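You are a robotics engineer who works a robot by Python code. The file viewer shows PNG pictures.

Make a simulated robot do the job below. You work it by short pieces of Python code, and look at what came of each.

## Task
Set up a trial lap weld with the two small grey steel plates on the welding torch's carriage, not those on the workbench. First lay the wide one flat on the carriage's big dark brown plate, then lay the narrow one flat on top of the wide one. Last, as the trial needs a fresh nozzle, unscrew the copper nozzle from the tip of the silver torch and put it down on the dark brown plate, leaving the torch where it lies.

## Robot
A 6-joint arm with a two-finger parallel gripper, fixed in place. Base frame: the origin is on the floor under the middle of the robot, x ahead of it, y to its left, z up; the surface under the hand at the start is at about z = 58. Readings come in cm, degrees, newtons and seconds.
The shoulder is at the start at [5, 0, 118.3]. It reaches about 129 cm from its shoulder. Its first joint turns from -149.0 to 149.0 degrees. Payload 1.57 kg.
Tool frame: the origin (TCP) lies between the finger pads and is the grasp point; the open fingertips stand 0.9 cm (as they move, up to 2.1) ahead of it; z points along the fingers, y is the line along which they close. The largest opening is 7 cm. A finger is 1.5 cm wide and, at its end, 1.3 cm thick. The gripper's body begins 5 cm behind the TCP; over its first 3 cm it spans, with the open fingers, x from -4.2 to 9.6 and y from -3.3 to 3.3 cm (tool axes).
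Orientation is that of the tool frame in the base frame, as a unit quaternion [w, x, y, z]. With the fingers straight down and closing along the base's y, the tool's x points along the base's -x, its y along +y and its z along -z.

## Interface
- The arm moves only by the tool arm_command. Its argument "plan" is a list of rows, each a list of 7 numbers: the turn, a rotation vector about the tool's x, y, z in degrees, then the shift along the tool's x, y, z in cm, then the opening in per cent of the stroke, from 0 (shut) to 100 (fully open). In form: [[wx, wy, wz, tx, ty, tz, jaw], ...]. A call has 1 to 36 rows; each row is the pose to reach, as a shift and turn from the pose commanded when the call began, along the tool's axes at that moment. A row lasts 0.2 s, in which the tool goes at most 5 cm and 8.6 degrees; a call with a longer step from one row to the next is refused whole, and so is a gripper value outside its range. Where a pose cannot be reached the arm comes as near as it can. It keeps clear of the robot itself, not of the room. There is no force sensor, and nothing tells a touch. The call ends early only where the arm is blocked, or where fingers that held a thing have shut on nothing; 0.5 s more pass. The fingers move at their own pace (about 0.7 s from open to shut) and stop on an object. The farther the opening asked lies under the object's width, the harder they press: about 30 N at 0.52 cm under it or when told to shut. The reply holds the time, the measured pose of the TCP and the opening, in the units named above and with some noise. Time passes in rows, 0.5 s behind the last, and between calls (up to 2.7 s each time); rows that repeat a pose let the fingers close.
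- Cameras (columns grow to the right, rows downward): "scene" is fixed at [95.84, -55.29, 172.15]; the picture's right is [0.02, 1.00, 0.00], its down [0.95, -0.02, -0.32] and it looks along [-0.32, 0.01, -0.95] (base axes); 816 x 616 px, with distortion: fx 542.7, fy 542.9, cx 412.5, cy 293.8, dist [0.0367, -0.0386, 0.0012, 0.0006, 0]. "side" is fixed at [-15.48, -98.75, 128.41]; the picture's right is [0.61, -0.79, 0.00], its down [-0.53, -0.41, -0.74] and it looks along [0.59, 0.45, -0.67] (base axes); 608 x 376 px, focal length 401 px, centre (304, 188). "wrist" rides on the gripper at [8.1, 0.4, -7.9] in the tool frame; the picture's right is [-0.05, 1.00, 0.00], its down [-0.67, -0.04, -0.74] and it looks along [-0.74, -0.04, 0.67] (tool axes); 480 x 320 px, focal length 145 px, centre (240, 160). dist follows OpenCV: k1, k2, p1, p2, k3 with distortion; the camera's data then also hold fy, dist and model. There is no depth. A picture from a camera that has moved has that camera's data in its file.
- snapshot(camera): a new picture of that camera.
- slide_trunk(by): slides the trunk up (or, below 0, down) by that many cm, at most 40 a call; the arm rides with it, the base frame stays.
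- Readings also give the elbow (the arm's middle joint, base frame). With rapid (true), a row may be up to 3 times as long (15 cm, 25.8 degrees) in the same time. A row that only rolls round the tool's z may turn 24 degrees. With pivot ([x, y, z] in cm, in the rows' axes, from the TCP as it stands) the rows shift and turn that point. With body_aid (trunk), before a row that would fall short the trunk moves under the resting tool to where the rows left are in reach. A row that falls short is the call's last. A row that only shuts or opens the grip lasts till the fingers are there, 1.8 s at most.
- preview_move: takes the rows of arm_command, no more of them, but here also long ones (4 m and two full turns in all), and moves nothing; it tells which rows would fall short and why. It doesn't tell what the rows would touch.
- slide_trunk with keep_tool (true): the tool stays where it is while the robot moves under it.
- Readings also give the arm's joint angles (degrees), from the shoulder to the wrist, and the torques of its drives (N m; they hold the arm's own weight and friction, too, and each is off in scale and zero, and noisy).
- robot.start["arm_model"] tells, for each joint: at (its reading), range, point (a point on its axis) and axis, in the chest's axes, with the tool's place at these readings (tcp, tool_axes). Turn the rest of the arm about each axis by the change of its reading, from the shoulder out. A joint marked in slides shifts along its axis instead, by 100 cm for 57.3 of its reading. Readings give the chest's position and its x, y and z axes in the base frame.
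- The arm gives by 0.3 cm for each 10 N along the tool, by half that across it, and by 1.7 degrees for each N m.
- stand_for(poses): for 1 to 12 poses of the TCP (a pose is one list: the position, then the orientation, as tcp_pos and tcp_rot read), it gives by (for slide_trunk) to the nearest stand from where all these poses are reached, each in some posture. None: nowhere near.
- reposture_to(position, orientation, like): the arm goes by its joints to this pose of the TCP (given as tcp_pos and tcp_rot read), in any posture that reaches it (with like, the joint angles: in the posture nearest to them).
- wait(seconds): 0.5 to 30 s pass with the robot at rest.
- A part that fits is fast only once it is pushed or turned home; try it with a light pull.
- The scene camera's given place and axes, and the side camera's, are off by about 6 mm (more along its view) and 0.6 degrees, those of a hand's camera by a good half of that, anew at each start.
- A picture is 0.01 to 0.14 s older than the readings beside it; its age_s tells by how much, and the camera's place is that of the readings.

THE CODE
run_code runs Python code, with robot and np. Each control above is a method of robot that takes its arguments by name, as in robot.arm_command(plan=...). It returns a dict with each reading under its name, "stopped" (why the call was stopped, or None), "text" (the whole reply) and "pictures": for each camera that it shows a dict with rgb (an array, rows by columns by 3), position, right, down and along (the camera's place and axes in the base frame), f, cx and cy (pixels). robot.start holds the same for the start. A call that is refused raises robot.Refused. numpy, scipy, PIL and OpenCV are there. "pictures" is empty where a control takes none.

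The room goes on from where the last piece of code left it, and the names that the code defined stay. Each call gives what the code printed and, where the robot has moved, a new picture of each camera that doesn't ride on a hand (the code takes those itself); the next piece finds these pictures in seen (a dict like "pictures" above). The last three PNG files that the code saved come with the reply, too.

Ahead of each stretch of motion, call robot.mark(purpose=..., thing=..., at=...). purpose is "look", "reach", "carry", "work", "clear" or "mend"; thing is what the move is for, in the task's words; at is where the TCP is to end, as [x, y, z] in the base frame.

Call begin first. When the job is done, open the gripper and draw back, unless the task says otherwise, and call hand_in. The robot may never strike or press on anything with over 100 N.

Request:
begin()

```text
The code runs in /workdir/runs/start0.
t: 0.0
tcp_pos: [40.49, -53.98, 99.59]
tcp_rot: [0.0, 0.0, 1.0, 0.001]
gripper_width: 6.97
joint angles: [56.6, 0.0, 4.8, 4.8, 0.0, -90.0, -56.6]
joint torques: [0.01, -0.06, 0.15, 0.32, -0.02, -0.03, 0.01]
elbow: [35.25, -45.74, 118.33]
trunk travel left (down, up): [-67.8, 29.2]
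chest position: [0.04, 0.01, 118.45]
chest axes: [[1.0, 0.0, 0.0001], [0.0, 1.0, 0.0], [-0.0001, 0.0, 1.0]]
at 0 s; pictures: scene, side
```

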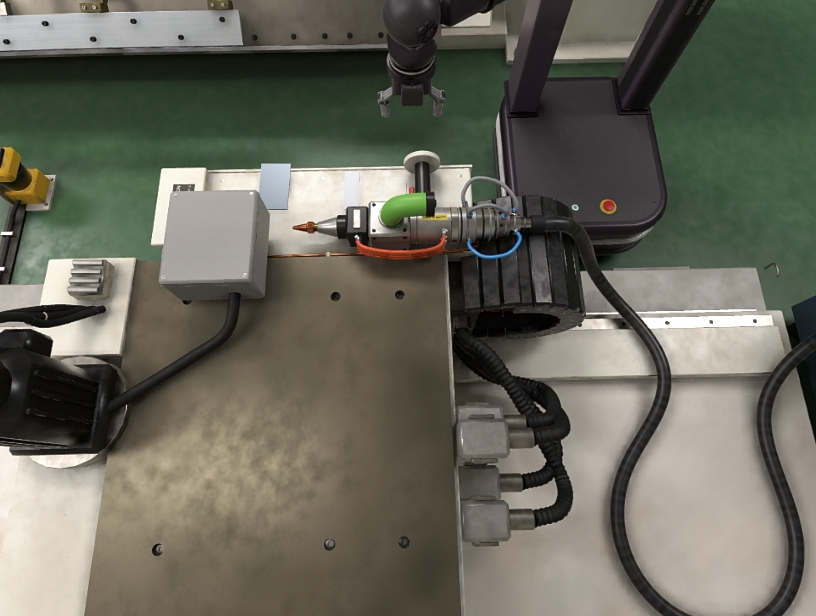

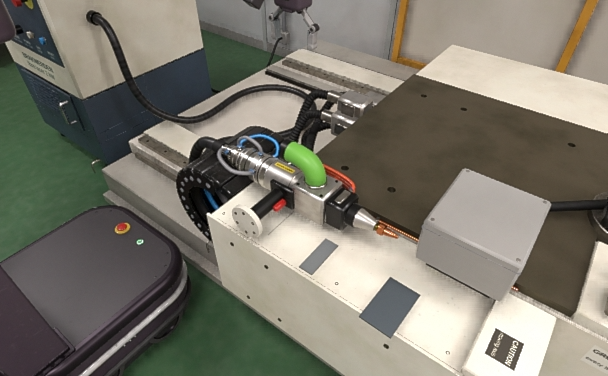

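```python
from PIL import Image
import cv2
s=robot.start
for k,v in s.items():
    if k!='pictures': print(k,v)
for k,v in s['pictures'].items():
    print(k,{a:b for a,b in v.items() if a!='rgb'})
def crop(p,box,sc,name):
    im=Image.fromarray(p['rgb'] if isinstance(p,dict) else p).crop(box)
    im=im.resize((im.width*sc,im.height*sc),Image.BICUBIC); im.save(name)
crop(s['pictures']['scene'],(230,130,470,290),5,'a.png')
crop(s['pictures']['side'],(210,130,480,360),4,'b.png')
w=robot.snapshot(camera='wrist')
print(w['text'])
crop(w['pictures']['wrist'],(0,0,480,320),2,'c.png')
```

```text
stopped None
text t: 0.0
tcp_pos: [40.49, -53.98, 99.59]
tcp_rot: [0.0, 0.0, 1.0, 0.001]
gripper_width: 6.97
joint angles: [56.6, 0.0, 4.8, 4.8, 0.0, -90.0, -56.6]
joint torques: [0.01, -0.06, 0.15, 0.32, -0.02, -0.03, 0.01]
elbow: [35.25, -45.74, 118.33]
trunk travel left (down, up): [-67.8, 29.2]
chest position: [0.04, 0.01, 118.45]
chest axes: [[1.0, 0.0, 0.0001], [0.0, 1.0, 0.0], [-0.0001, 0.0, 1.0]]
t 0.0
tcp_pos [40.49, -53.98, 99.59]
tcp_rot [0.0, 0.0, 1.0, 0.001]
gripper_width 6.97
joint angles [56.6, 0.0, 4.8, 4.8, 0.0, -90.0, -56.6]
joint torques [0.01, -0.06, 0.15, 0.32, -0.02, -0.03, 0.01]
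elbow [35.25, -45.74, 118.33]
trunk travel left (down, up) [-67.8, 29.2]
chest position [0.04, 0.01, 118.45]
chest axes [[1.0, 0.0, 0.0001], [0.0, 1.0, 0.0], [-0.0001, 0.0, 1.0]]
arm_model {'at': [56.65, 0.01, 4.76, 4.76, 0.0, -90.0, -56.65], 'range': [[-147.0, 147.0], [0.0, 0.0], [0.0, 18.0], [0.0, 18.0], [-164.0, 164.0], [-115.0, 115.0], [-172.0, 172.0]], 'point': [[5.01, 0.0, -10.99], [5.02, 0.0, 0.01], [29.38, -37.01, 0.01], [35.05, -45.62, 0.01], [35.05, -45.62, 0.01], [40.54, -53.97, 0.01], [40.54, -53.97, -6.49]], 'axis': [[-0.0001, 0.0, -1.0], [0.0, 0.0, 0.0], [0.5498, -0.8353, 0.0], [0.5498, -0.8353, 0.0], [0.5498, -0.8353, 0.0], [-0.8353, -0.5498, 0.0001], [-0.0001, -0.0001, -1.0]], 'slides': [False, False, True, True, False, False, False], 'tcp': [40.54, -53.97, -18.6], 'tool_axes': [[-1.0, -0.0001, 0.0001], [-0.0001, 1.0, -0.0001], [-0.0001, -0.0001, -1.0]]}
scene {'position': array([ 95.84, -55.29, 172.15]), 'right': array([0.0236, 0.9997, 0.    ]), 'down': array([ 0.9471, -0.0223, -0.3201]), 'along': array([-0.32  ,  0.0075, -0.9474]), 'f': 542.7, 'cx': 412.5, 'cy': 293.8, 'fy': 542.9, 'dist': array([ 0.0367, -0.0386,  0.0012,  0.0006,  0.    ]), 'model': 'radial', 'age_s': 0.093}
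wrist {'position': array([ 32.5 , -53.48, 107.7 ]), 'right': array([0.0523, 0.9986, 0.0021]), 'down': array([ 0.666 , -0.0364,  0.745 ]), 'along': array([ 0.7442, -0.0376, -0.6671]), 'f': 145.0, 'cx': 240.0, 'cy': 160.0, 'age_s': 0.091}
side {'position': array([-15.48, -98.75, 128.41]), 'right': array([ 0.6074, -0.7944,  0.    ]), 'down': array([-0.5301, -0.4053, -0.7448]), 'along': array([ 0.5917,  0.4524, -0.6673]), 'f': 401.3, 'cx': 304.0, 'cy': 188.0, 'age_s': 0.075}
taken
at 0 s; pictures: a.png, b.png, c.png
```

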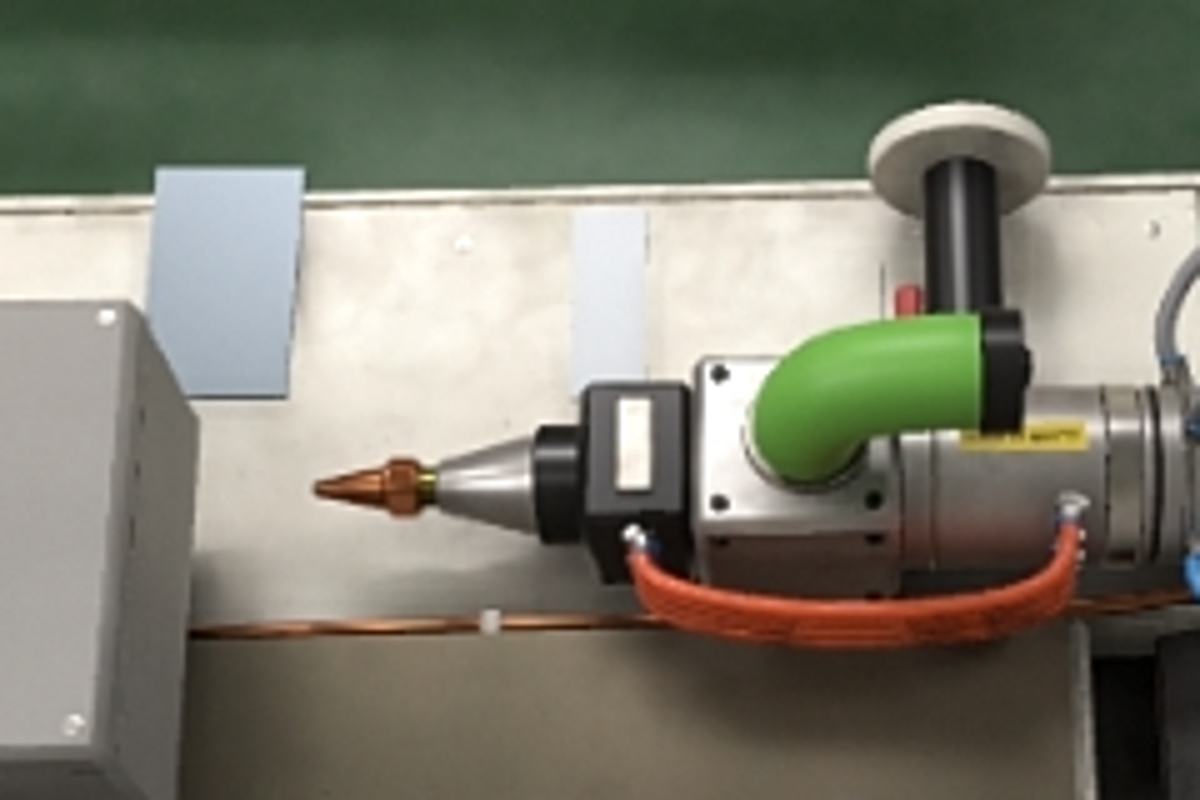

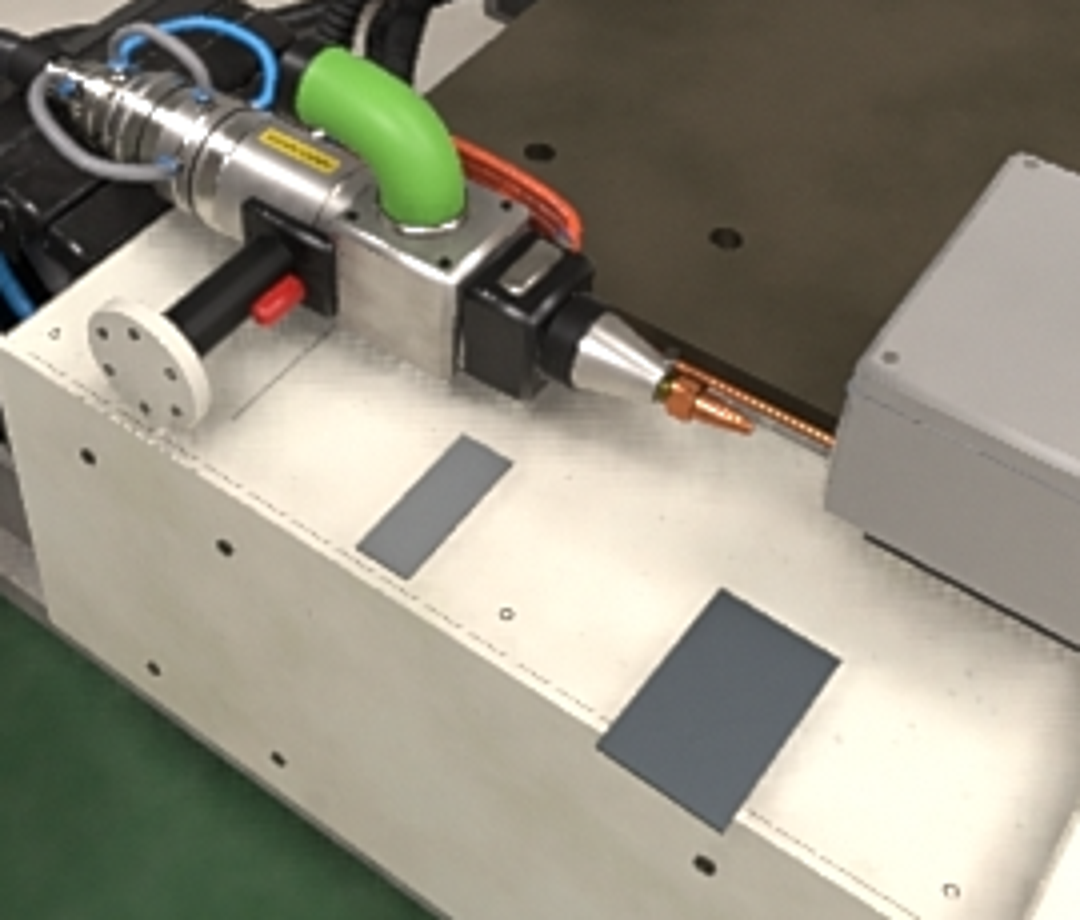

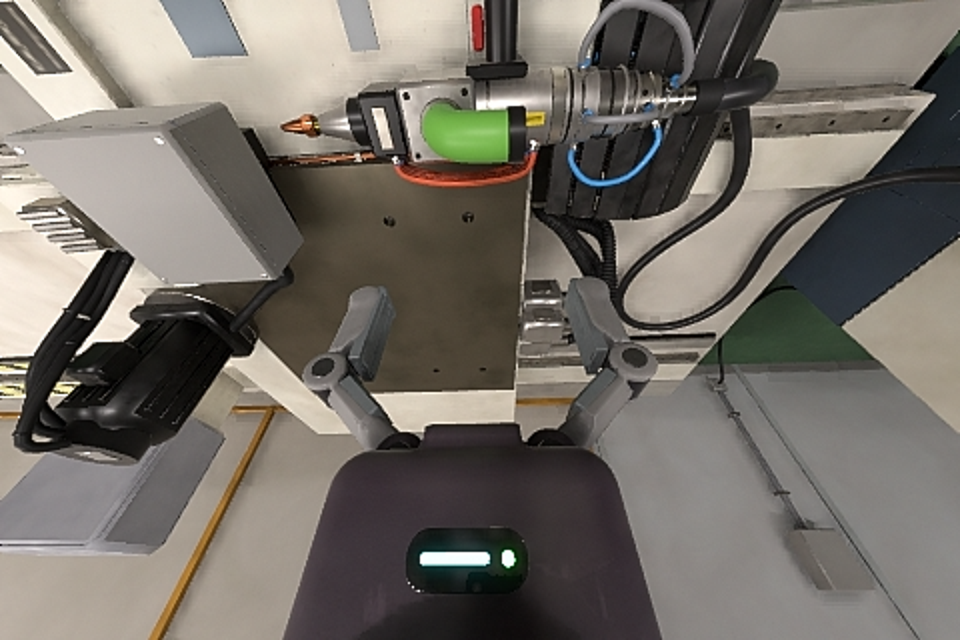

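```python
from scipy.spatial.transform import Rotation as Rot
P0={k:v for k,v in s['pictures'].items()}
P0['wrist']=w['pictures']['wrist']
def Kof(p): return np.array([[p['f'],0,p['cx']],[0,p.get('fy',p['f']),p['cy']],[0,0,1.]])
def Rof(p): return np.array([p['right'],p['down'],p['along']],float)
def ray(p,uv):
    d=p.get('dist',np.zeros(5))
    n=cv2.undistortPoints(np.array([[uv]],float),Kof(p),np.array(d,float))[0,0]
    r=Rof(p).T@np.array([n[0],n[1],1]); return np.array(p['position'],float),r/np.linalg.norm(r)
def proj(p,X):
    X=np.atleast_2d(np.array(X,float)); c=(X-p['position'])@Rof(p).T
    return cv2.projectPoints(c,np.zeros(3),np.zeros(3),Kof(p),np.array(p.get('dist',np.zeros(5)),float))[0][:,0]
def onz(p,uv,z):
    o,r=ray(p,uv); return o+r*(z-o[2])/r[2]
def tri(obs):
    A=np.zeros((3,3));b=np.zeros(3)
    for p,uv in obs:
        o,r=ray(p,uv);M=np.eye(3)-np.outer(r,r);A+=M;b+=M@o
    X=np.linalg.solve(A,b)
    return X.round(2),[ (proj(p,X)[0]-uv).round(1) for p,uv in obs]
sc=lambda x,y:(P0['scene'],np.array([230+x/5-.5,130+y/5-.5]))
sd=lambda x,y:(P0['side'],np.array([210+x/4-.5,130+y/4-.5]))
wr=lambda x,y:(P0['wrist'],np.array([x/2-.5,y/2-.5]))
pts={'W near -y':[sc(156,167),sd(722,832)],'W near +y':[sc(305,167),sd(597,745)],'W far +y':[sc(288,397),sd(723,588),wr(247,55)],'W far -y':[sd(840,661),wr(194,57)],
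'N near -y':[sc(572,209),sd(407,579)],'N near +y':[sc(646,209),sd(357,548)],'N far +y':[sd(463,434),wr(379,49)],'N far -y':[sd(513,462),wr(352,50)],
'tip':[sc(314,489),sd(753,430),wr(281,127)],'hex':[sc(403,487),sd(684,397),wr(309,125)],
'hole1':[(P0['scene'],np.array([335,296.])),sd(726,238),wr(389,221)],'hole2':[(P0['scene'],np.array([399.5,294.5])),sd(540,152),wr(468,217)],
'boxscrew':[sc(107,317),sd(890,357),wr(159,141)],'boxscrew2':[sc(74,725),sd(1031,162),wr(265,275)],
'screw':[sc(463,243),sd(506,613)],'tscrew':[sc(719,373),sd(445,262),wr(406,96)]}
for k,v in pts.items(): print(k,*tri(v))
crop(s['pictures']['scene'],(140,150,380,310),5,'a.png')
crop(s['pictures']['side'],(340,150,608,376),4,'b.png')
crop(P0['wrist'],(60,0,240,120),6,'c.png')
```

```text
W near -y [ 23.42 -89.51  58.66] [array([ 1.9, -0.6]), array([2.6, 0.6])]
W near +y [ 23.62 -82.51  58.73] [array([ 1.3, -0.5]), array([1.8, 0.4])]
W far +y [ 35.73 -82.88  58.4 ] [array([ 1. , -0.4]), array([1.9, 0. ]), array([ 0.3, -0.5])]
W far -y [ 35.42 -89.52  58.42] [array([ 1.4, -0.7]), array([ 0.3, -1.2])]
N near -y [ 25.96 -69.6   58.54] [array([ 1.9, -0.9]), array([2.3, 0.6])]
N near +y [ 25.99 -66.15  58.42] [array([ 1.5, -0.8]), array([1.9, 0.5])]
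N far +y [ 35.89 -65.96  58.78] [array([ 1.3, -0.4]), array([ 0.6, -1.3])]
N far -y [ 35.85 -69.35  58.8 ] [array([ 1.1, -0.4]), array([ 0.4, -1. ])]
tip [ 42.58 -80.35  62.84] [array([ 1.5, -0.7]), array([2.1, 0.2]), array([ 0.4, -0.1])]
hex [ 42.5  -76.37  62.9 ] [array([ 1.6, -1.1]), array([2.9, 0.2]), array([ 0.8, -0.3])]
hole1 [ 58.   -70.86  60.45] [array([ 1.7, -1. ]), array([1.9, 0.4]), array([0.3, 0.1])]
hole2 [ 57.97 -56.88  60.52] [array([ 1.6, -1.2]), array([1.8, 0.6]), array([0.3, 0.2])]
boxscrew [ 40.42 -86.47  74.33] [array([ 1.2, -0.3]), array([ 2. , -0.3]), array([ 0.2, -0.7])]
boxscrew2 [ 58.04 -86.43  74.36] [array([ 1.5, -0.4]), array([1.1, 0.5]), array([0. , 0.4])]
screw [ 27.55 -74.8   58.24] [array([ 1.9, -0.8]), array([2.3, 0.6])]
tscrew [ 39.45 -62.1   67.12] [array([ 1.6, -1.1]), array([2.2, 0.5]), array([ 0.4, -0.1])]
at 0 s; pictures: a.png, b.png, c.png
```

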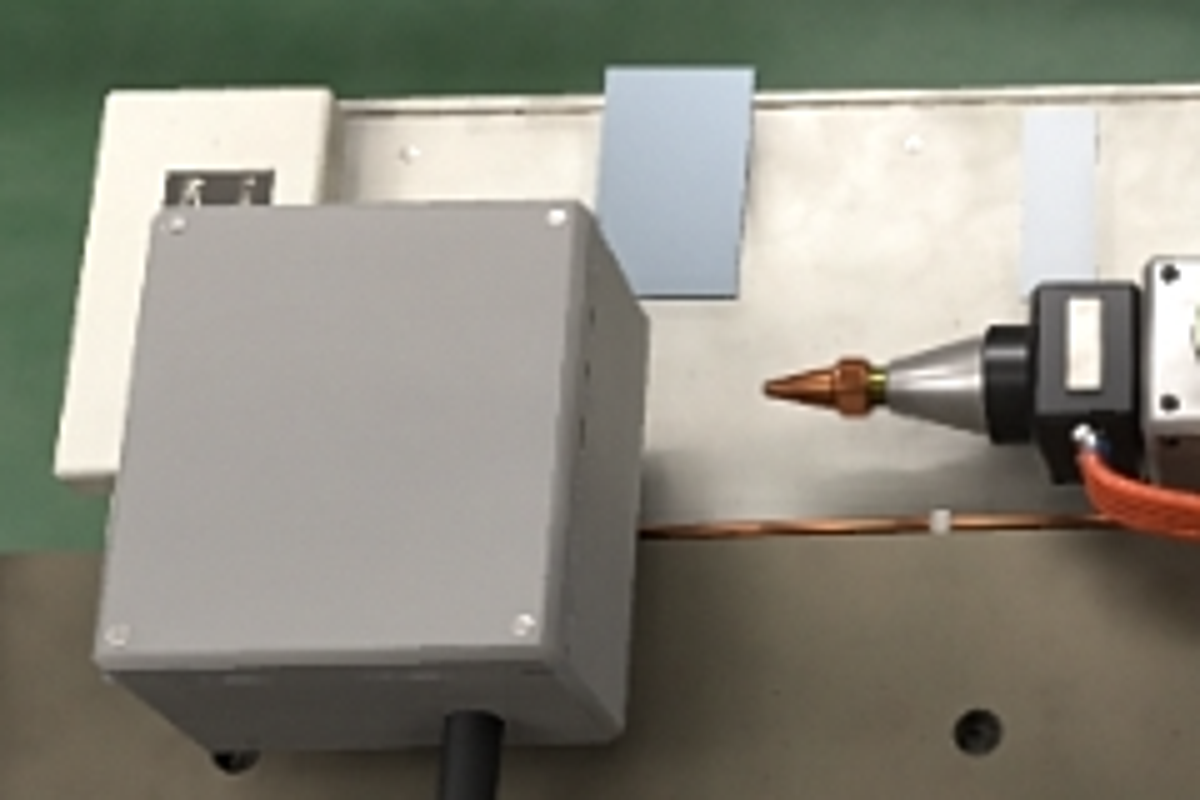

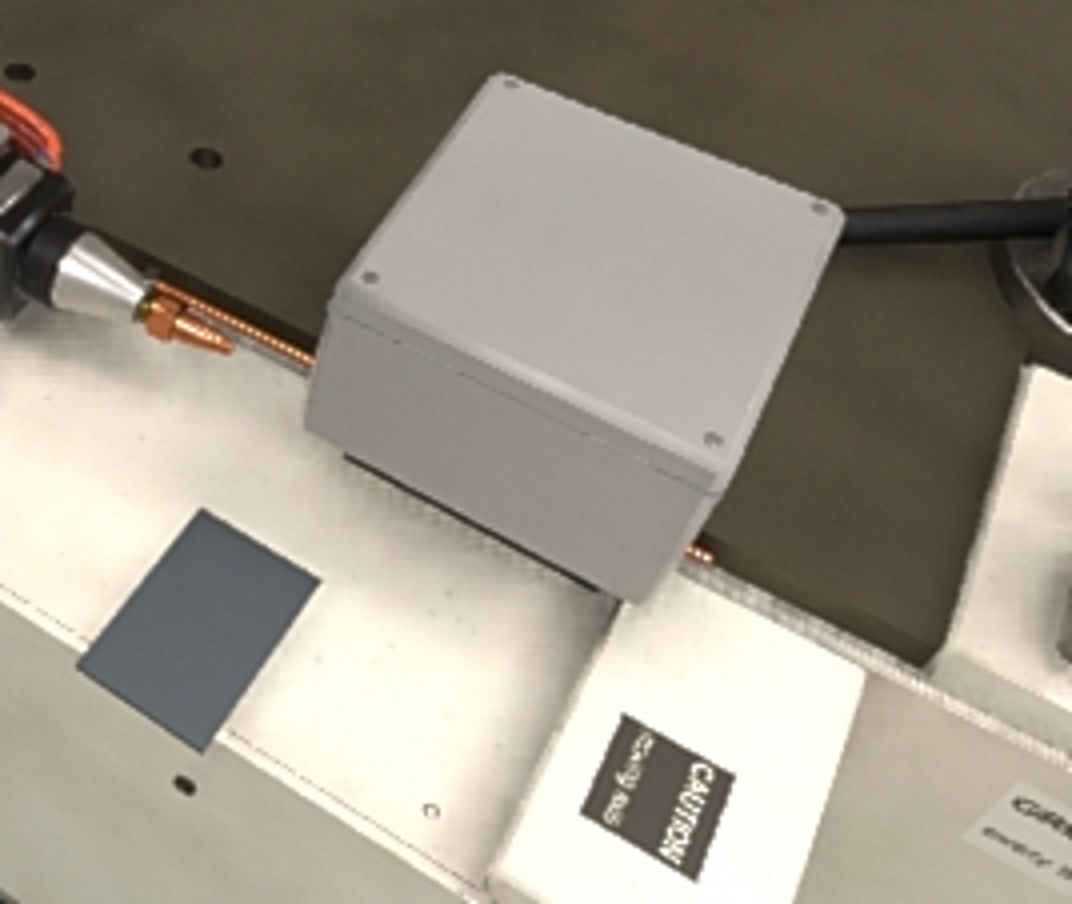

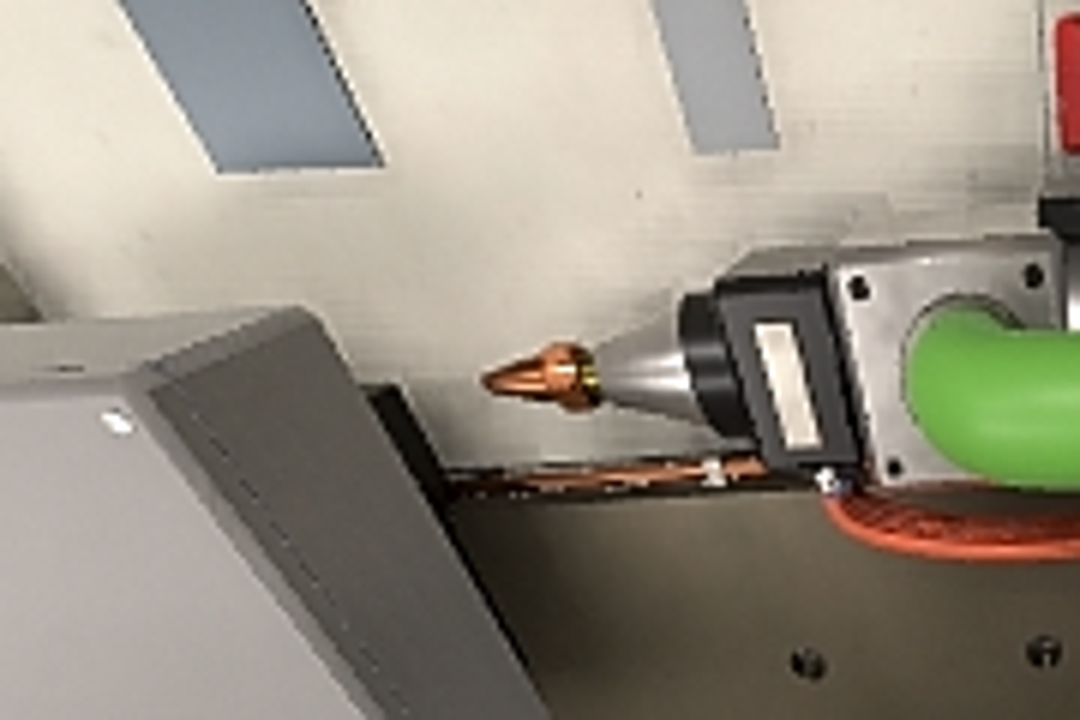

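```python
r=robot.preview_move(plan=[[0,0,0,0,0,5,100],[0,0,0,0,0,10,100],[0,0,0,0,0,20,100],[0,0,0,20,0,40,100]])
print(r['text'])
print([a for a in dir(robot) if not a.startswith('_')])
def avg(cam,n=6):
    ps=[robot.snapshot(camera=cam)['pictures'][cam] for i in range(n)]
    p=dict(ps[0]); p['f32']=np.mean([q['rgb'].astype(np.float32) for q in ps],0); p['rgb']=p['f32'].round().astype(np.uint8)
    for k in ('position','right','down','along'): p[k]=np.mean([q[k] for q in ps],0)
    return p
A0={c:avg(c) for c in ('scene','side','wrist')}
print(robot.snapshot(camera='wrist').keys())
crop(A0['scene'],(350,0,530,130),6,'a.png')
crop(A0['side'],(240,0,360,70),8,'b.png')
crop(A0['wrist'],(140,120,340,240),6,'c.png')
```

```text
would fall short: row 1, 2, 3, 4 (row 1: the arm can't take that pose from this posture; short by 5.0 cm and 0.0 degrees; the last pose is in reach with the trunk moved by -40.0 cm; with body_aid the robot looks for a place from which the rows are in reach)
['Refused', 'start']
dict_keys(['stopped', 'text', 'taken', 'pictures'])
at 0 s; pictures: scene, side, a.png, b.png, c.png
```

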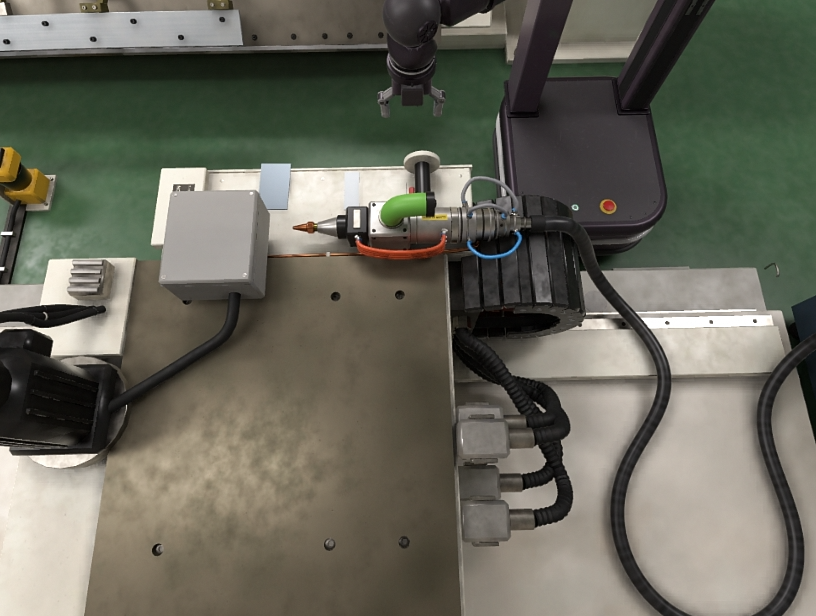

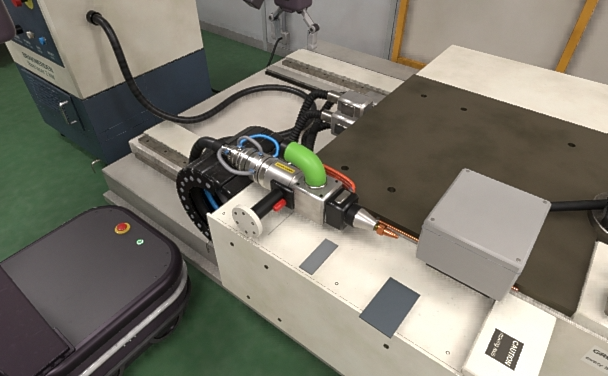

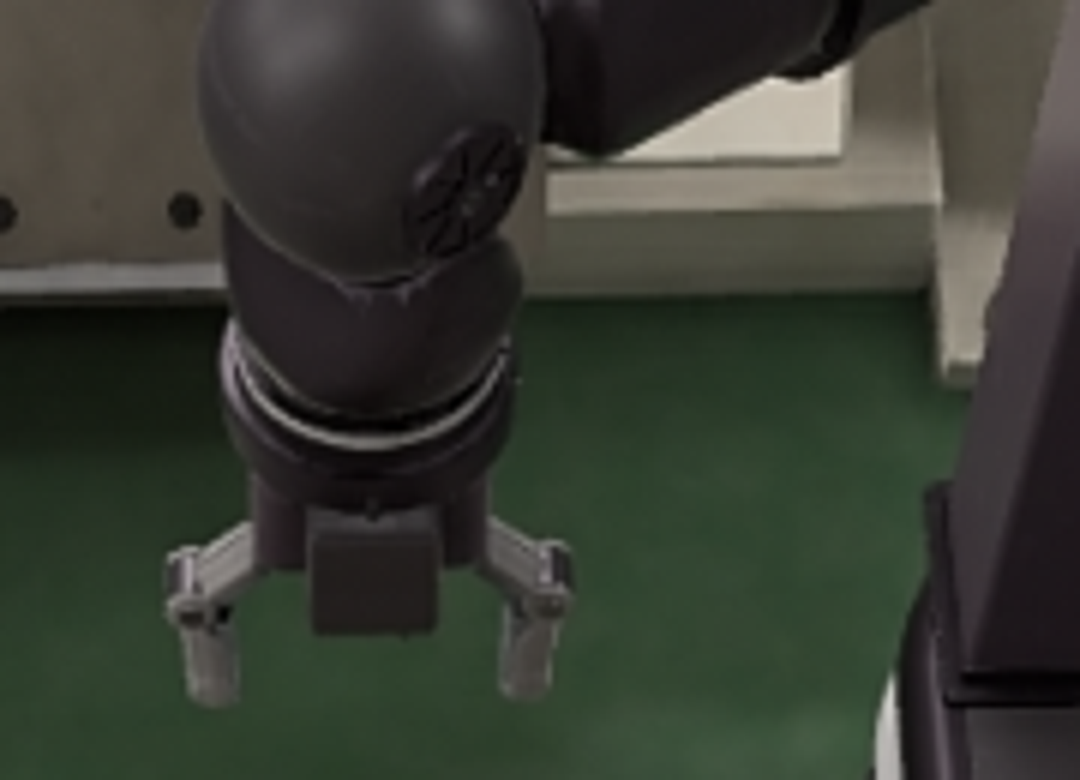

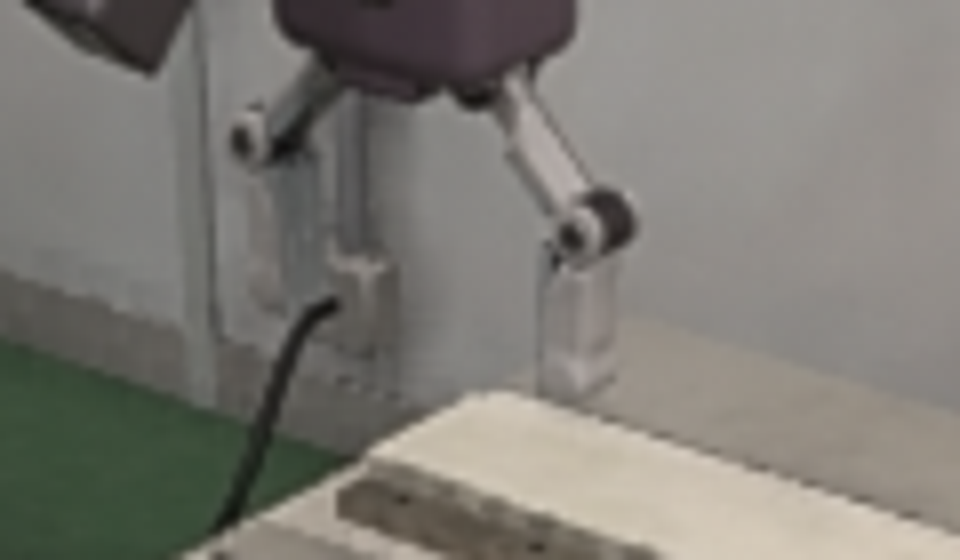

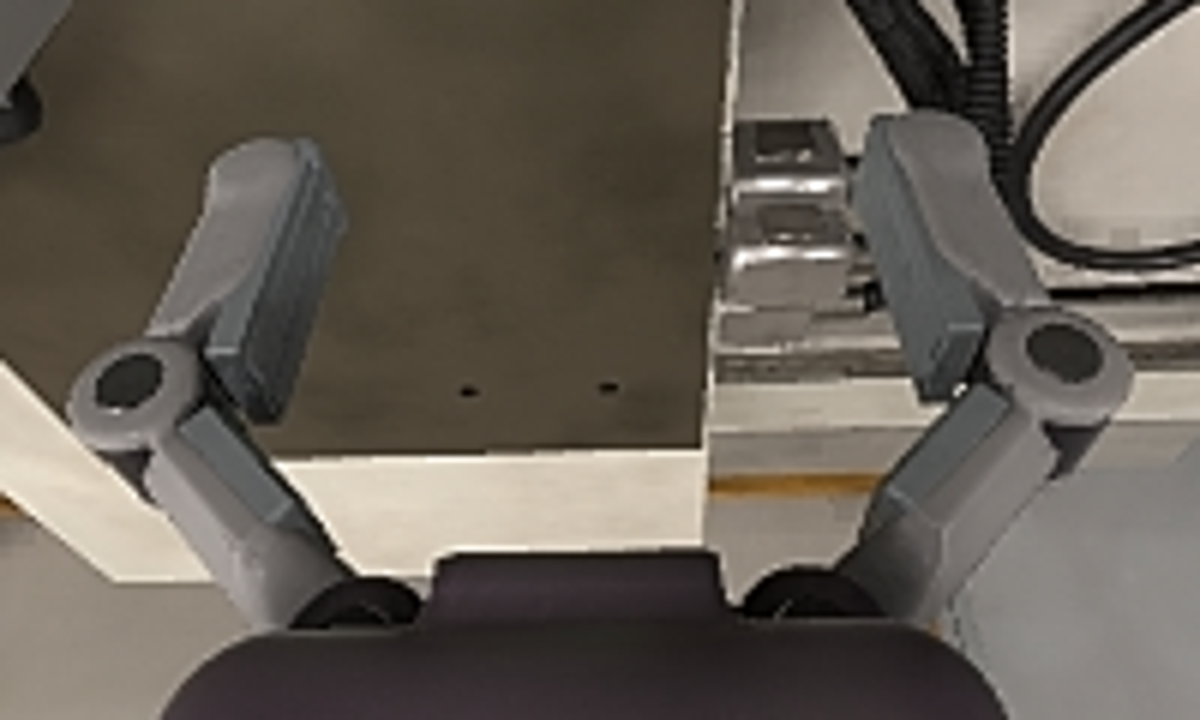

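```python
for d in (0.2,0.5,1,2,3,4,-0.5,-1,-2,-4,-8):
    print(d,robot.preview_move(plan=[[0,0,0,0,0,d,100]])['text'])
print(robot.preview_move(plan=[[0,0,0,0,0,d,100] for d in np.arange(1,20)*0.5])['text'])
print(robot.preview_move(plan=[[0,0,0,10,-10,0,100]]))
for a in (10,20,30,45):
    print(a,robot.preview_move(plan=[[0,a,0,0,0,0,100]])['text'])
try: print(robot.preview_move(plan=[[0,0,0,0,0,d,100] for d in np.arange(1,20)*0.5],body_aid='trunk')['text'])
except Exception as e: print(e)
print(robot.stand_for(poses=[[40,-54,80,0,0,1,0],[40,-54,78,0,0,1,0]]))
print(robot.stand_for(poses=[[40,-54,80,0,0,1,0]]))
```

```text
0.2 every row is in reach
0.5 would fall short: row 1 (row 1: the arm can't take that pose from this posture; short by 0.5 cm and 0.0 degrees; no clear posture reaches the last pose from here; with body_aid the robot looks for a place from which the rows are in reach)
1 would fall short: row 1 (row 1: the arm can't take that pose from this posture; short by 1.0 cm and 0.0 degrees; no clear posture reaches the last pose from here; with body_aid the robot looks for a place from which the rows are in reach)
2 would fall short: row 1 (row 1: the arm can't take that pose from this posture; short by 2.0 cm and 0.0 degrees; no clear posture reaches the last pose from here; with body_aid the robot looks for a place from which the rows are in reach)
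3 would fall short: row 1 (row 1: the arm can't take that pose from this posture; short by 3.0 cm and 0.0 degrees; no clear posture reaches the last pose from here; with body_aid the robot looks for a place from which the rows are in reach)
4 would fall short: row 1 (row 1: the arm can't take that pose from this posture; short by 4.0 cm and 0.0 degrees; no clear posture reaches the last pose from here; with body_aid the robot looks for a place from which the rows are in reach)
-0.5 would fall short: row 1 (row 1: the arm can't take that pose from this posture; short by 0.5 cm and 0.0 degrees; no clear posture reaches the last pose from here; it does with the tool turned by [-15.0, 0.0, 0.0] degrees about the base axes; with body_aid the robot looks for a place from which the rows are in reach)
-1 would fall short: row 1 (row 1: the arm can't take that pose from this posture; short by 1.0 cm and 0.0 degrees; no clear posture reaches the last pose from here; with body_aid the robot looks for a place from which the rows are in reach)
-2 would fall short: row 1 (row 1: the arm can't take that pose from this posture; short by 2.0 cm and 0.0 degrees; no clear posture reaches the last pose from here; with body_aid the robot looks for a place from which the rows are in reach)
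-4 would fall short: row 1 (row 1: the arm can't take that pose from this posture; short by 4.0 cm and 0.0 degrees; no clear posture reaches the last pose from here; with body_aid the robot looks for a place from which the rows are in reach)
-8 would fall short: row 1 (row 1: the arm can't take that pose from this posture; short by 8.0 cm and 0.0 degrees; no clear posture reaches the last pose from here; with body_aid the robot looks for a place from which the rows are in reach)
would fall short: row 1, 2, 3, 4, 5, 6, 7, 8, 9, 10, 11, 12, 13, 14, 15, 16, 17, 18, 19 (row 1: the arm can't take that pose from this posture; short by 0.5 cm and 0.0 degrees; no clear posture reaches the last pose from here; with body_aid the robot looks for a place from which the rows are in reach)
{'stopped': None, 'text': 'every row is in reach', 'every row is in reach': '', 'pictures': {}}
10 every row is in reach
20 would fall short: row 1 (row 1: the arm can't take that pose from this posture; short by 0.1 cm and 13.0 degrees; no clear posture reaches the last pose from here; it does with the tool turned by [0.0, -15.0, 0.0] degrees about the base axes; with body_aid the robot looks for a place from which the rows are in reach)
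30 would fall short: row 1 (row 1: the arm can't take that pose from this posture; short by 0.2 cm and 23.0 degrees; no clear posture reaches the last pose from here; it does with the tool turned by [0.0, -30.0, 0.0] degrees about the base axes; with body_aid the robot looks for a place from which the rows are in reach)
45 would fall short: row 1 (row 1: the arm can't take that pose from this posture; short by 0.2 cm and 38.0 degrees; no clear posture reaches the last pose from here; with body_aid the robot looks for a place from which the rows are in reach)
would fall short: row 1, 2, 3, 4, 5, 6, 7, 8, 9, 10, 11, 12, 13, 14, 15, 16, 17, 18, 19 (row 1: the arm can't take that pose from this posture; short by 0.5 cm and 0.0 degrees; no clear posture reaches the last pose from here; with body_aid the robot looks for a place from which the rows are in reach)
{'stopped': None, 'text': 'by: None', 'by': None, 'pictures': {}}
{'stopped': None, 'text': 'by: None', 'by': None, 'pictures': {}}
at 0 s; pictures: scene, side
```

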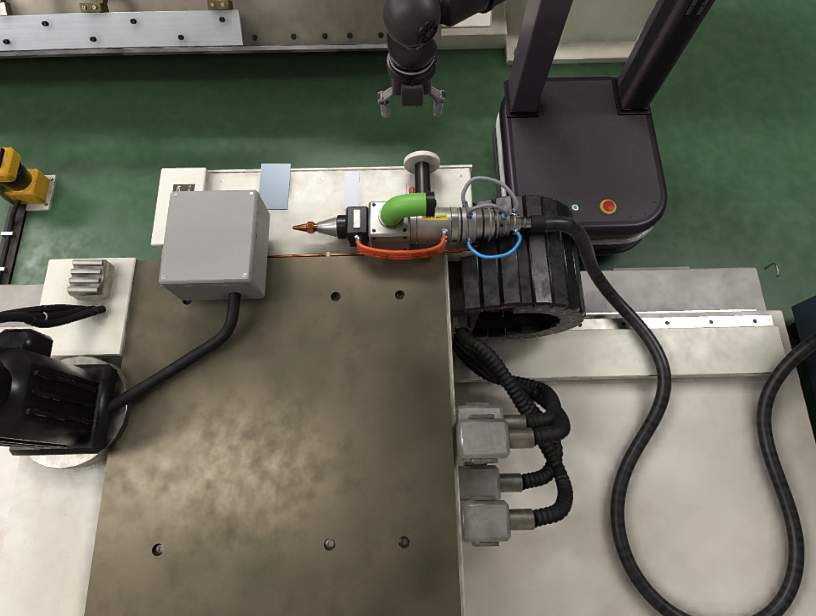

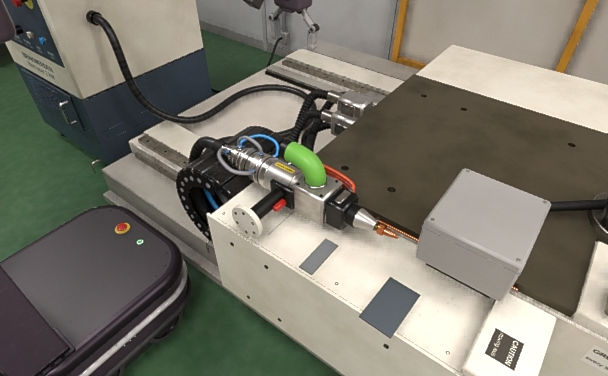

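```python
from scipy.spatial.transform import Slerp
def q2R(q): return Rot.from_quat([q[1],q[2],q[3],q[0]]).as_matrix()
def R2q(R):
    q=Rot.from_matrix(R).as_quat(); return [q[3],q[0],q[1],q[2]]
def rv(ax,a): ax=np.array(ax,float); return Rot.from_rotvec(ax/np.linalg.norm(ax)*np.radians(a)).as_matrix()
X_,Y_,Z_=np.eye(3)
RD=np.array([[-1,0,0],[0,1,0],[0,0,-1.]])
LW=18.61
def fkR(q1,q5,q6,q7): return rv(-Z_,q1)@rv(X_,q5)@rv(-Y_,q6+90)@RD@rv(Z_,q7)
def ik(p,R):
    W=np.array(p)-LW*R[:,2]; q1=-np.degrees(np.arctan2(W[1],W[0]-5.01)); rad=np.hypot(W[1],W[0]-5.01)
    z=rv(Z_,q1)@R[:,2]; q6=-np.degrees(np.arccos(np.clip(z[0],-1,1))); q5=np.degrees(np.arctan2(z[1],-z[2]))
    M=fkR(q1,q5,q6,0).T@R; q7=np.degrees(np.arctan2(M[1,0],M[0,0]))
    return dict(W=W.round(2).tolist(),q1=round(q1,1),rad=round(rad,1),q5=round(q5,1),q6=round(q6,1),q7=round(q7,1))
print(ik(s['tcp_pos'],RD))
RH=np.array([Y_,Z_,X_]).T
print(ik([18,-86,58.3],RH))
for uv in [(330,192),(560,186),(800,181),(100,198),(330,203),(560,198)]:
    print('scene edge',uv,onz(*sc(*uv),58.2).round(2))
for uv in [(156,167),(305,167),(288,397),(572,209),(646,209)]:
    print('scene plate',uv,onz(*sc(*uv),58.4).round(2))
for uv in [(722,832),(597,745),(723,588),(840,661)]:
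    print('side plate',uv,onz(*sd(*uv),58.4).round(2))
pts={'green end':[sc(985,370),sd(318,80),wr(510,135)],'flange':[sc(960,160),sd(140,365)],
'blue':[(P0['scene'],np.array([495,257.])),sd(225,25),wr(610,184)],
'cable':[(P0['scene'],np.array([572,226.])),(P0['side'],np.array([199,145.])),wr(765,75)],
'boxcorner':[sc(130,303),sd(853,380),wr(167,130)]}
for k,v in pts.items(): print(k,*tri(v))
crop(A0['scene'],(250,155,370,215),10,'a.png')
crop(A0['side'],(290,230,430,350),8,'b.png')
crop(A0['scene'],(285,210,345,245),18,'c.png')
```

```text
{'W': [40.49, -53.98, 118.2], 'q1': np.float64(56.7), 'rad': np.float64(64.6), 'q5': np.float64(0.0), 'q6': np.float64(-90.0), 'q7': np.float64(-56.7)}
{'W': [-0.61, -86.0, 58.3], 'q1': np.float64(93.7), 'rad': np.float64(86.2), 'q5': np.float64(90.0), 'q6': np.float64(-93.7), 'q7': np.float64(-0.0)}
scene edge (330, 192) [ 24.82 -81.7   58.2 ]
scene edge (560, 186) [ 24.73 -70.69  58.2 ]
scene edge (800, 181) [ 24.72 -59.16  58.2 ]
scene edge (100, 198) [ 24.92 -92.66  58.2 ]
scene edge (330, 203) [ 25.42 -81.67  58.2 ]
scene edge (560, 198) [ 25.39 -70.67  58.2 ]
scene plate (156, 167) [ 23.4  -90.04  58.4 ]
scene plate (305, 167) [ 23.55 -82.91  58.4 ]
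scene plate (288, 397) [ 35.84 -83.13  58.4 ]
scene plate (572, 209) [ 26.13 -70.06  58.4 ]
scene plate (646, 209) [ 26.21 -66.53  58.4 ]
side plate (722, 832) [ 23.38 -89.03  58.4 ]
side plate (597, 745) [ 23.68 -82.11  58.4 ]
side plate (723, 588) [ 35.48 -82.56  58.4 ]
side plate (840, 661) [ 35.12 -89.37  58.4 ]
green end [ 42.43 -50.77  72.75] [array([ 1.9, -1.8]), array([2.3, 1.1]), array([0.4, 0.5])]
flange [ 26.1  -50.99  62.66] [array([ 2.4, -1.8]), array([3., 1.])]
blue [ 51.3  -35.82  65.38] [array([ 4.1, -2.9]), array([3.9, 1.4]), array([ 0.2, -0.1])]
cable [ 41.6  -17.16  59.42] [array([ 1.8, -2.8]), array([1.4, 1.9]), array([-0.7,  2.6])]
boxcorner [ 39.4  -85.66  73.37] [array([2.2, 0.4]), array([ 3.7, -1.3]), array([-0.9, -2.7])]
at 0 s; pictures: a.png, b.png, c.png
```

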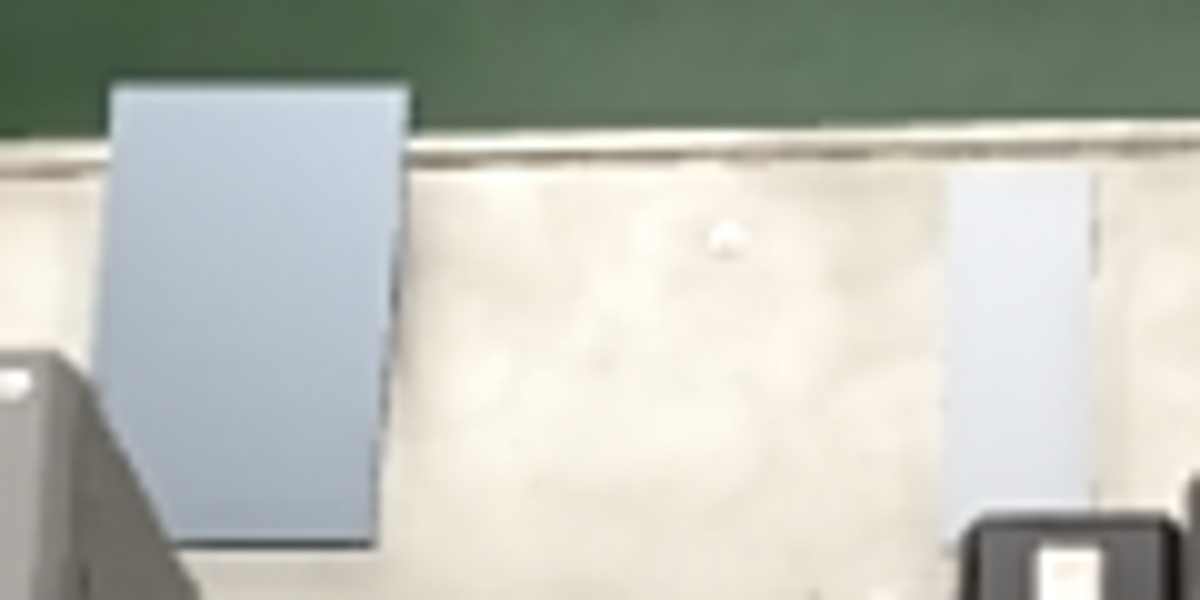

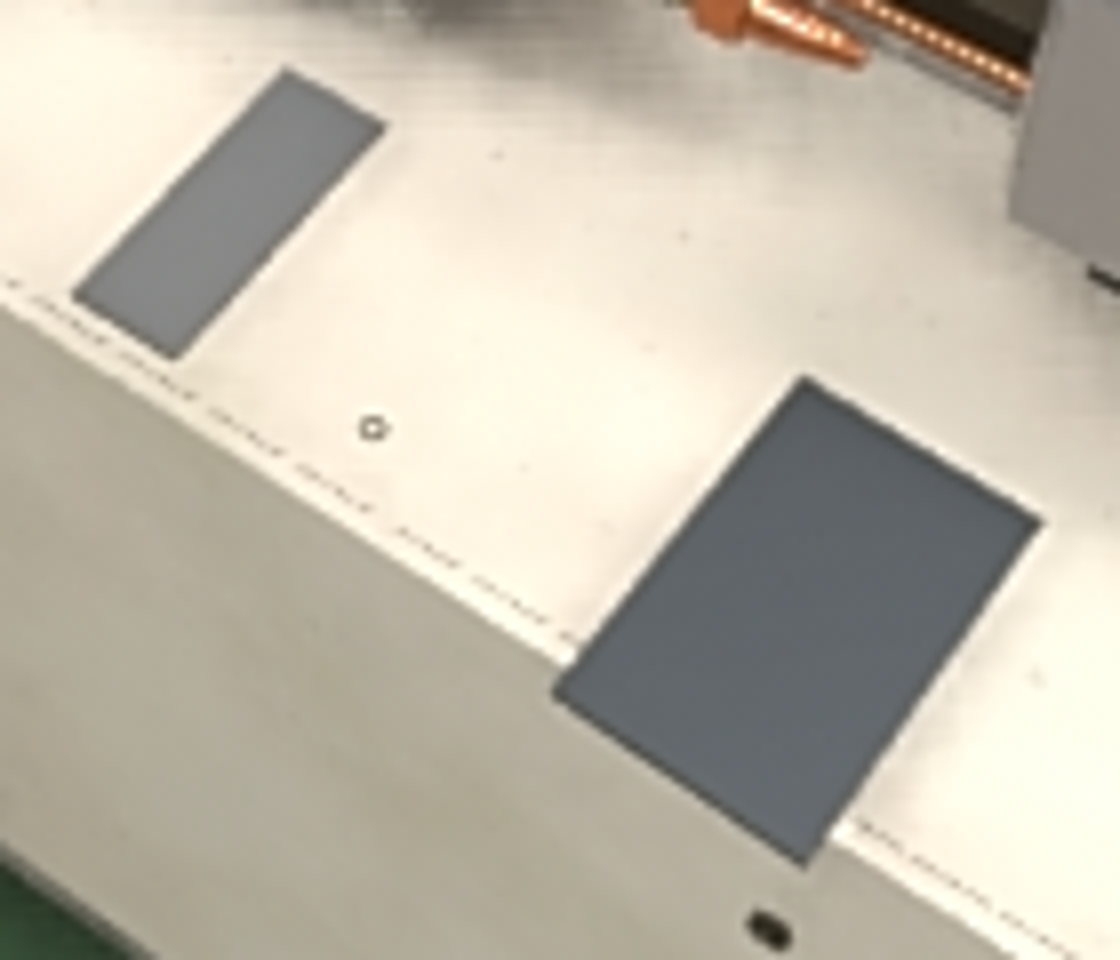

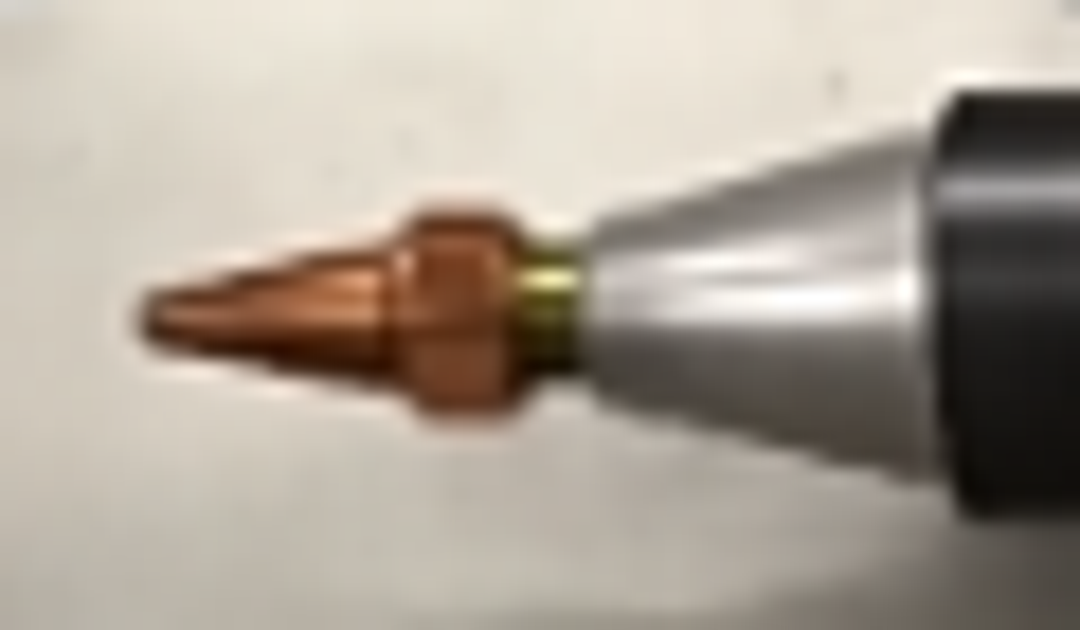

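```python
class St: pass
S=St(); S.p=np.array(s['tcp_pos']); S.R=RD.copy(); S.j=100; S.last=s
def show(r):
    S.last=r; p=np.array(r['tcp_pos']);R=q2R(r['tcp_rot'])
    print('stopped',r['stopped'],'t',r['t'],'p',p,'dp',(p-S.p).round(2),'dR',np.degrees(Rot.from_matrix(R@S.R.T).as_rotvec()).round(2),'w',r['gripper_width'],'\n q',r['joint angles'],'tau',r['joint torques'],'chest',r['chest position'],'elbow',r['elbow'],r['trunk travel left (down, up)'])
def rows_of(poses):
    return [[*np.degrees(Rot.from_matrix(S.R.T@R).as_rotvec()),*(S.R.T@(np.array(p)-S.p)),j] for p,R,j in poses]
def steps(poses):
    ps=[(S.p,S.R,S.j)]+list(poses)
    return max(np.linalg.norm(np.array(b[0])-a[0]) for a,b in zip(ps,ps[1:])),max(np.degrees(Rot.from_matrix(a[1].T@b[1]).magnitude()) for a,b in zip(ps,ps[1:]))
def go(poses,**kw):
    r=robot.arm_command(plan=np.array(rows_of(poses)).round(4).tolist(),**kw)
    S.p,S.R,S.j=np.array(poses[-1][0],float),poses[-1][1],poses[-1][2]
    show(r); return r
def ease(n,a=0.25):
    t=np.linspace(0,1,2001); v=np.minimum(1,np.minimum(t,1-t)/a); c=np.cumsum(v); c/=c[-1]
    return np.interp(np.arange(1,n+1)/n,t,c)
def bez(pts,u):
    pts=[np.array(p,float) for p in pts]
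    while len(pts)>1: pts=[a*(1-u)+b*u for a,b in zip(pts,pts[1:])]
    return pts[0]
def path(pts,R=None,j=None,n=10,ur=(0,1),uj=(0,1)):
    R=S.R if R is None else R; j=S.j if j is None else j
    sl=Slerp([0,1],Rot.from_matrix([S.R,R])); f=lambda u,a:float(np.clip((u-a[0])/(a[1]-a[0]),0,1))
    return [(bez([S.p]+list(pts),u),sl(f(u,ur)).as_matrix(),S.j+(j-S.j)*f(u,uj)) for u in ease(n)]
RH=rv(Z_,-1.4)@np.array([Y_,Z_,X_]).T
pl=path([[25,-80,88],[19,-86,68]],RH,45,n=20)
print(steps(pl))
for p,R,j in pl[::3]: print(p.round(1),{k:(v if k=='W' else float(v)) for k,v in ik(p,R).items()})
robot.mark(purpose='reach',thing='wide steel plate',at=[22.5,-86.1,58.3])
r=go(pl); print(r['text'])
```

```text
(np.float64(3.8765101047481556), np.float64(8.054103692357558))
[ 40.3 -54.3  99.4] {'W': [40.13, -54.48, 118.04], 'q1': 57.2, 'rad': 64.8, 'q5': 0.6, 'q6': -90.1, 'q7': -56.7}
[ 37.3 -59.3  97. ] {'W': [34.71, -61.52, 115.31], 'q1': 64.2, 'rad': 68.3, 'q5': 10.2, 'q6': -92.7, 'q7': -56.5}
[ 32.  -67.8  91.9] {'W': [24.44, -72.84, 108.09], 'q1': 75.1, 'rad': 75.4, 'q5': 28.0, 'q6': -99.0, 'q7': -51.2}
[ 27.4 -75.   85.9] {'W': [14.83, -81.01, 98.26], 'q1': 83.1, 'rad': 81.6, 'q5': 46.8, 'q6': -103.8, 'q7': -39.6}
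[ 23.4 -80.6  79.2] {'W': [7.09, -85.42, 86.69], 'q1': 88.6, 'rad': 85.4, 'q5': 65.6, 'q6': -103.7, 'q7': -23.9}
[ 20.4 -84.5  72.2] {'W': [2.03, -86.3, 74.67], 'q1': 92.0, 'rad': 86.4, 'q5': 82.2, 'q6': -97.5, 'q7': -8.1}
[ 19.1 -85.9  68.3] {'W': [0.47, -85.62, 68.41], 'q1': 93.0, 'rad': 85.7, 'q5': 89.5, 'q6': -92.1, 'q7': -0.5}
stopped None t 0.6 p [ 40.25 -54.41  99.69] dp [21.25 31.59 31.69] dR [-68.16  69.85  69.86] w 6.97 
 q [57.2, 0.0, 4.8, 4.8, 0.7, -90.2, -56.7] tau [-0.04, -0.04, -0.21, -0.21, 0.04, -0.05, -0.03] chest [0.03, -0.01, 118.45] elbow [34.57, -46.18, 118.43] [-67.8, 29.2]
t: 0.6
tcp_pos: [40.25, -54.41, 99.69]
tcp_rot: [0.004, 0.004, 1.0, 0.004]
gripper_width: 6.97
joint angles: [57.2, 0.0, 4.8, 4.8, 0.7, -90.2, -56.7]
joint torques: [-0.04, -0.04, -0.21, -0.21, 0.04, -0.05, -0.03]
elbow: [34.57, -46.18, 118.43]
out of reach, approached as far as the arm can: row 2 (row 2: the arm can't take that pose from this posture; short by 1.3 cm and 2.0 degrees)
joints allow a turn about the tool's z of: [220.0, -110.0]
trunk travel left (down, up): [-67.8, 29.2]
chest position: [0.03, -0.01, 118.45]
chest axes: [[1.0, 0.0, 0.0003], [0.0, 1.0, 0.0002], [-0.0003, -0.0002, 1.0]]
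at 1 s; pictures: scene, side
```

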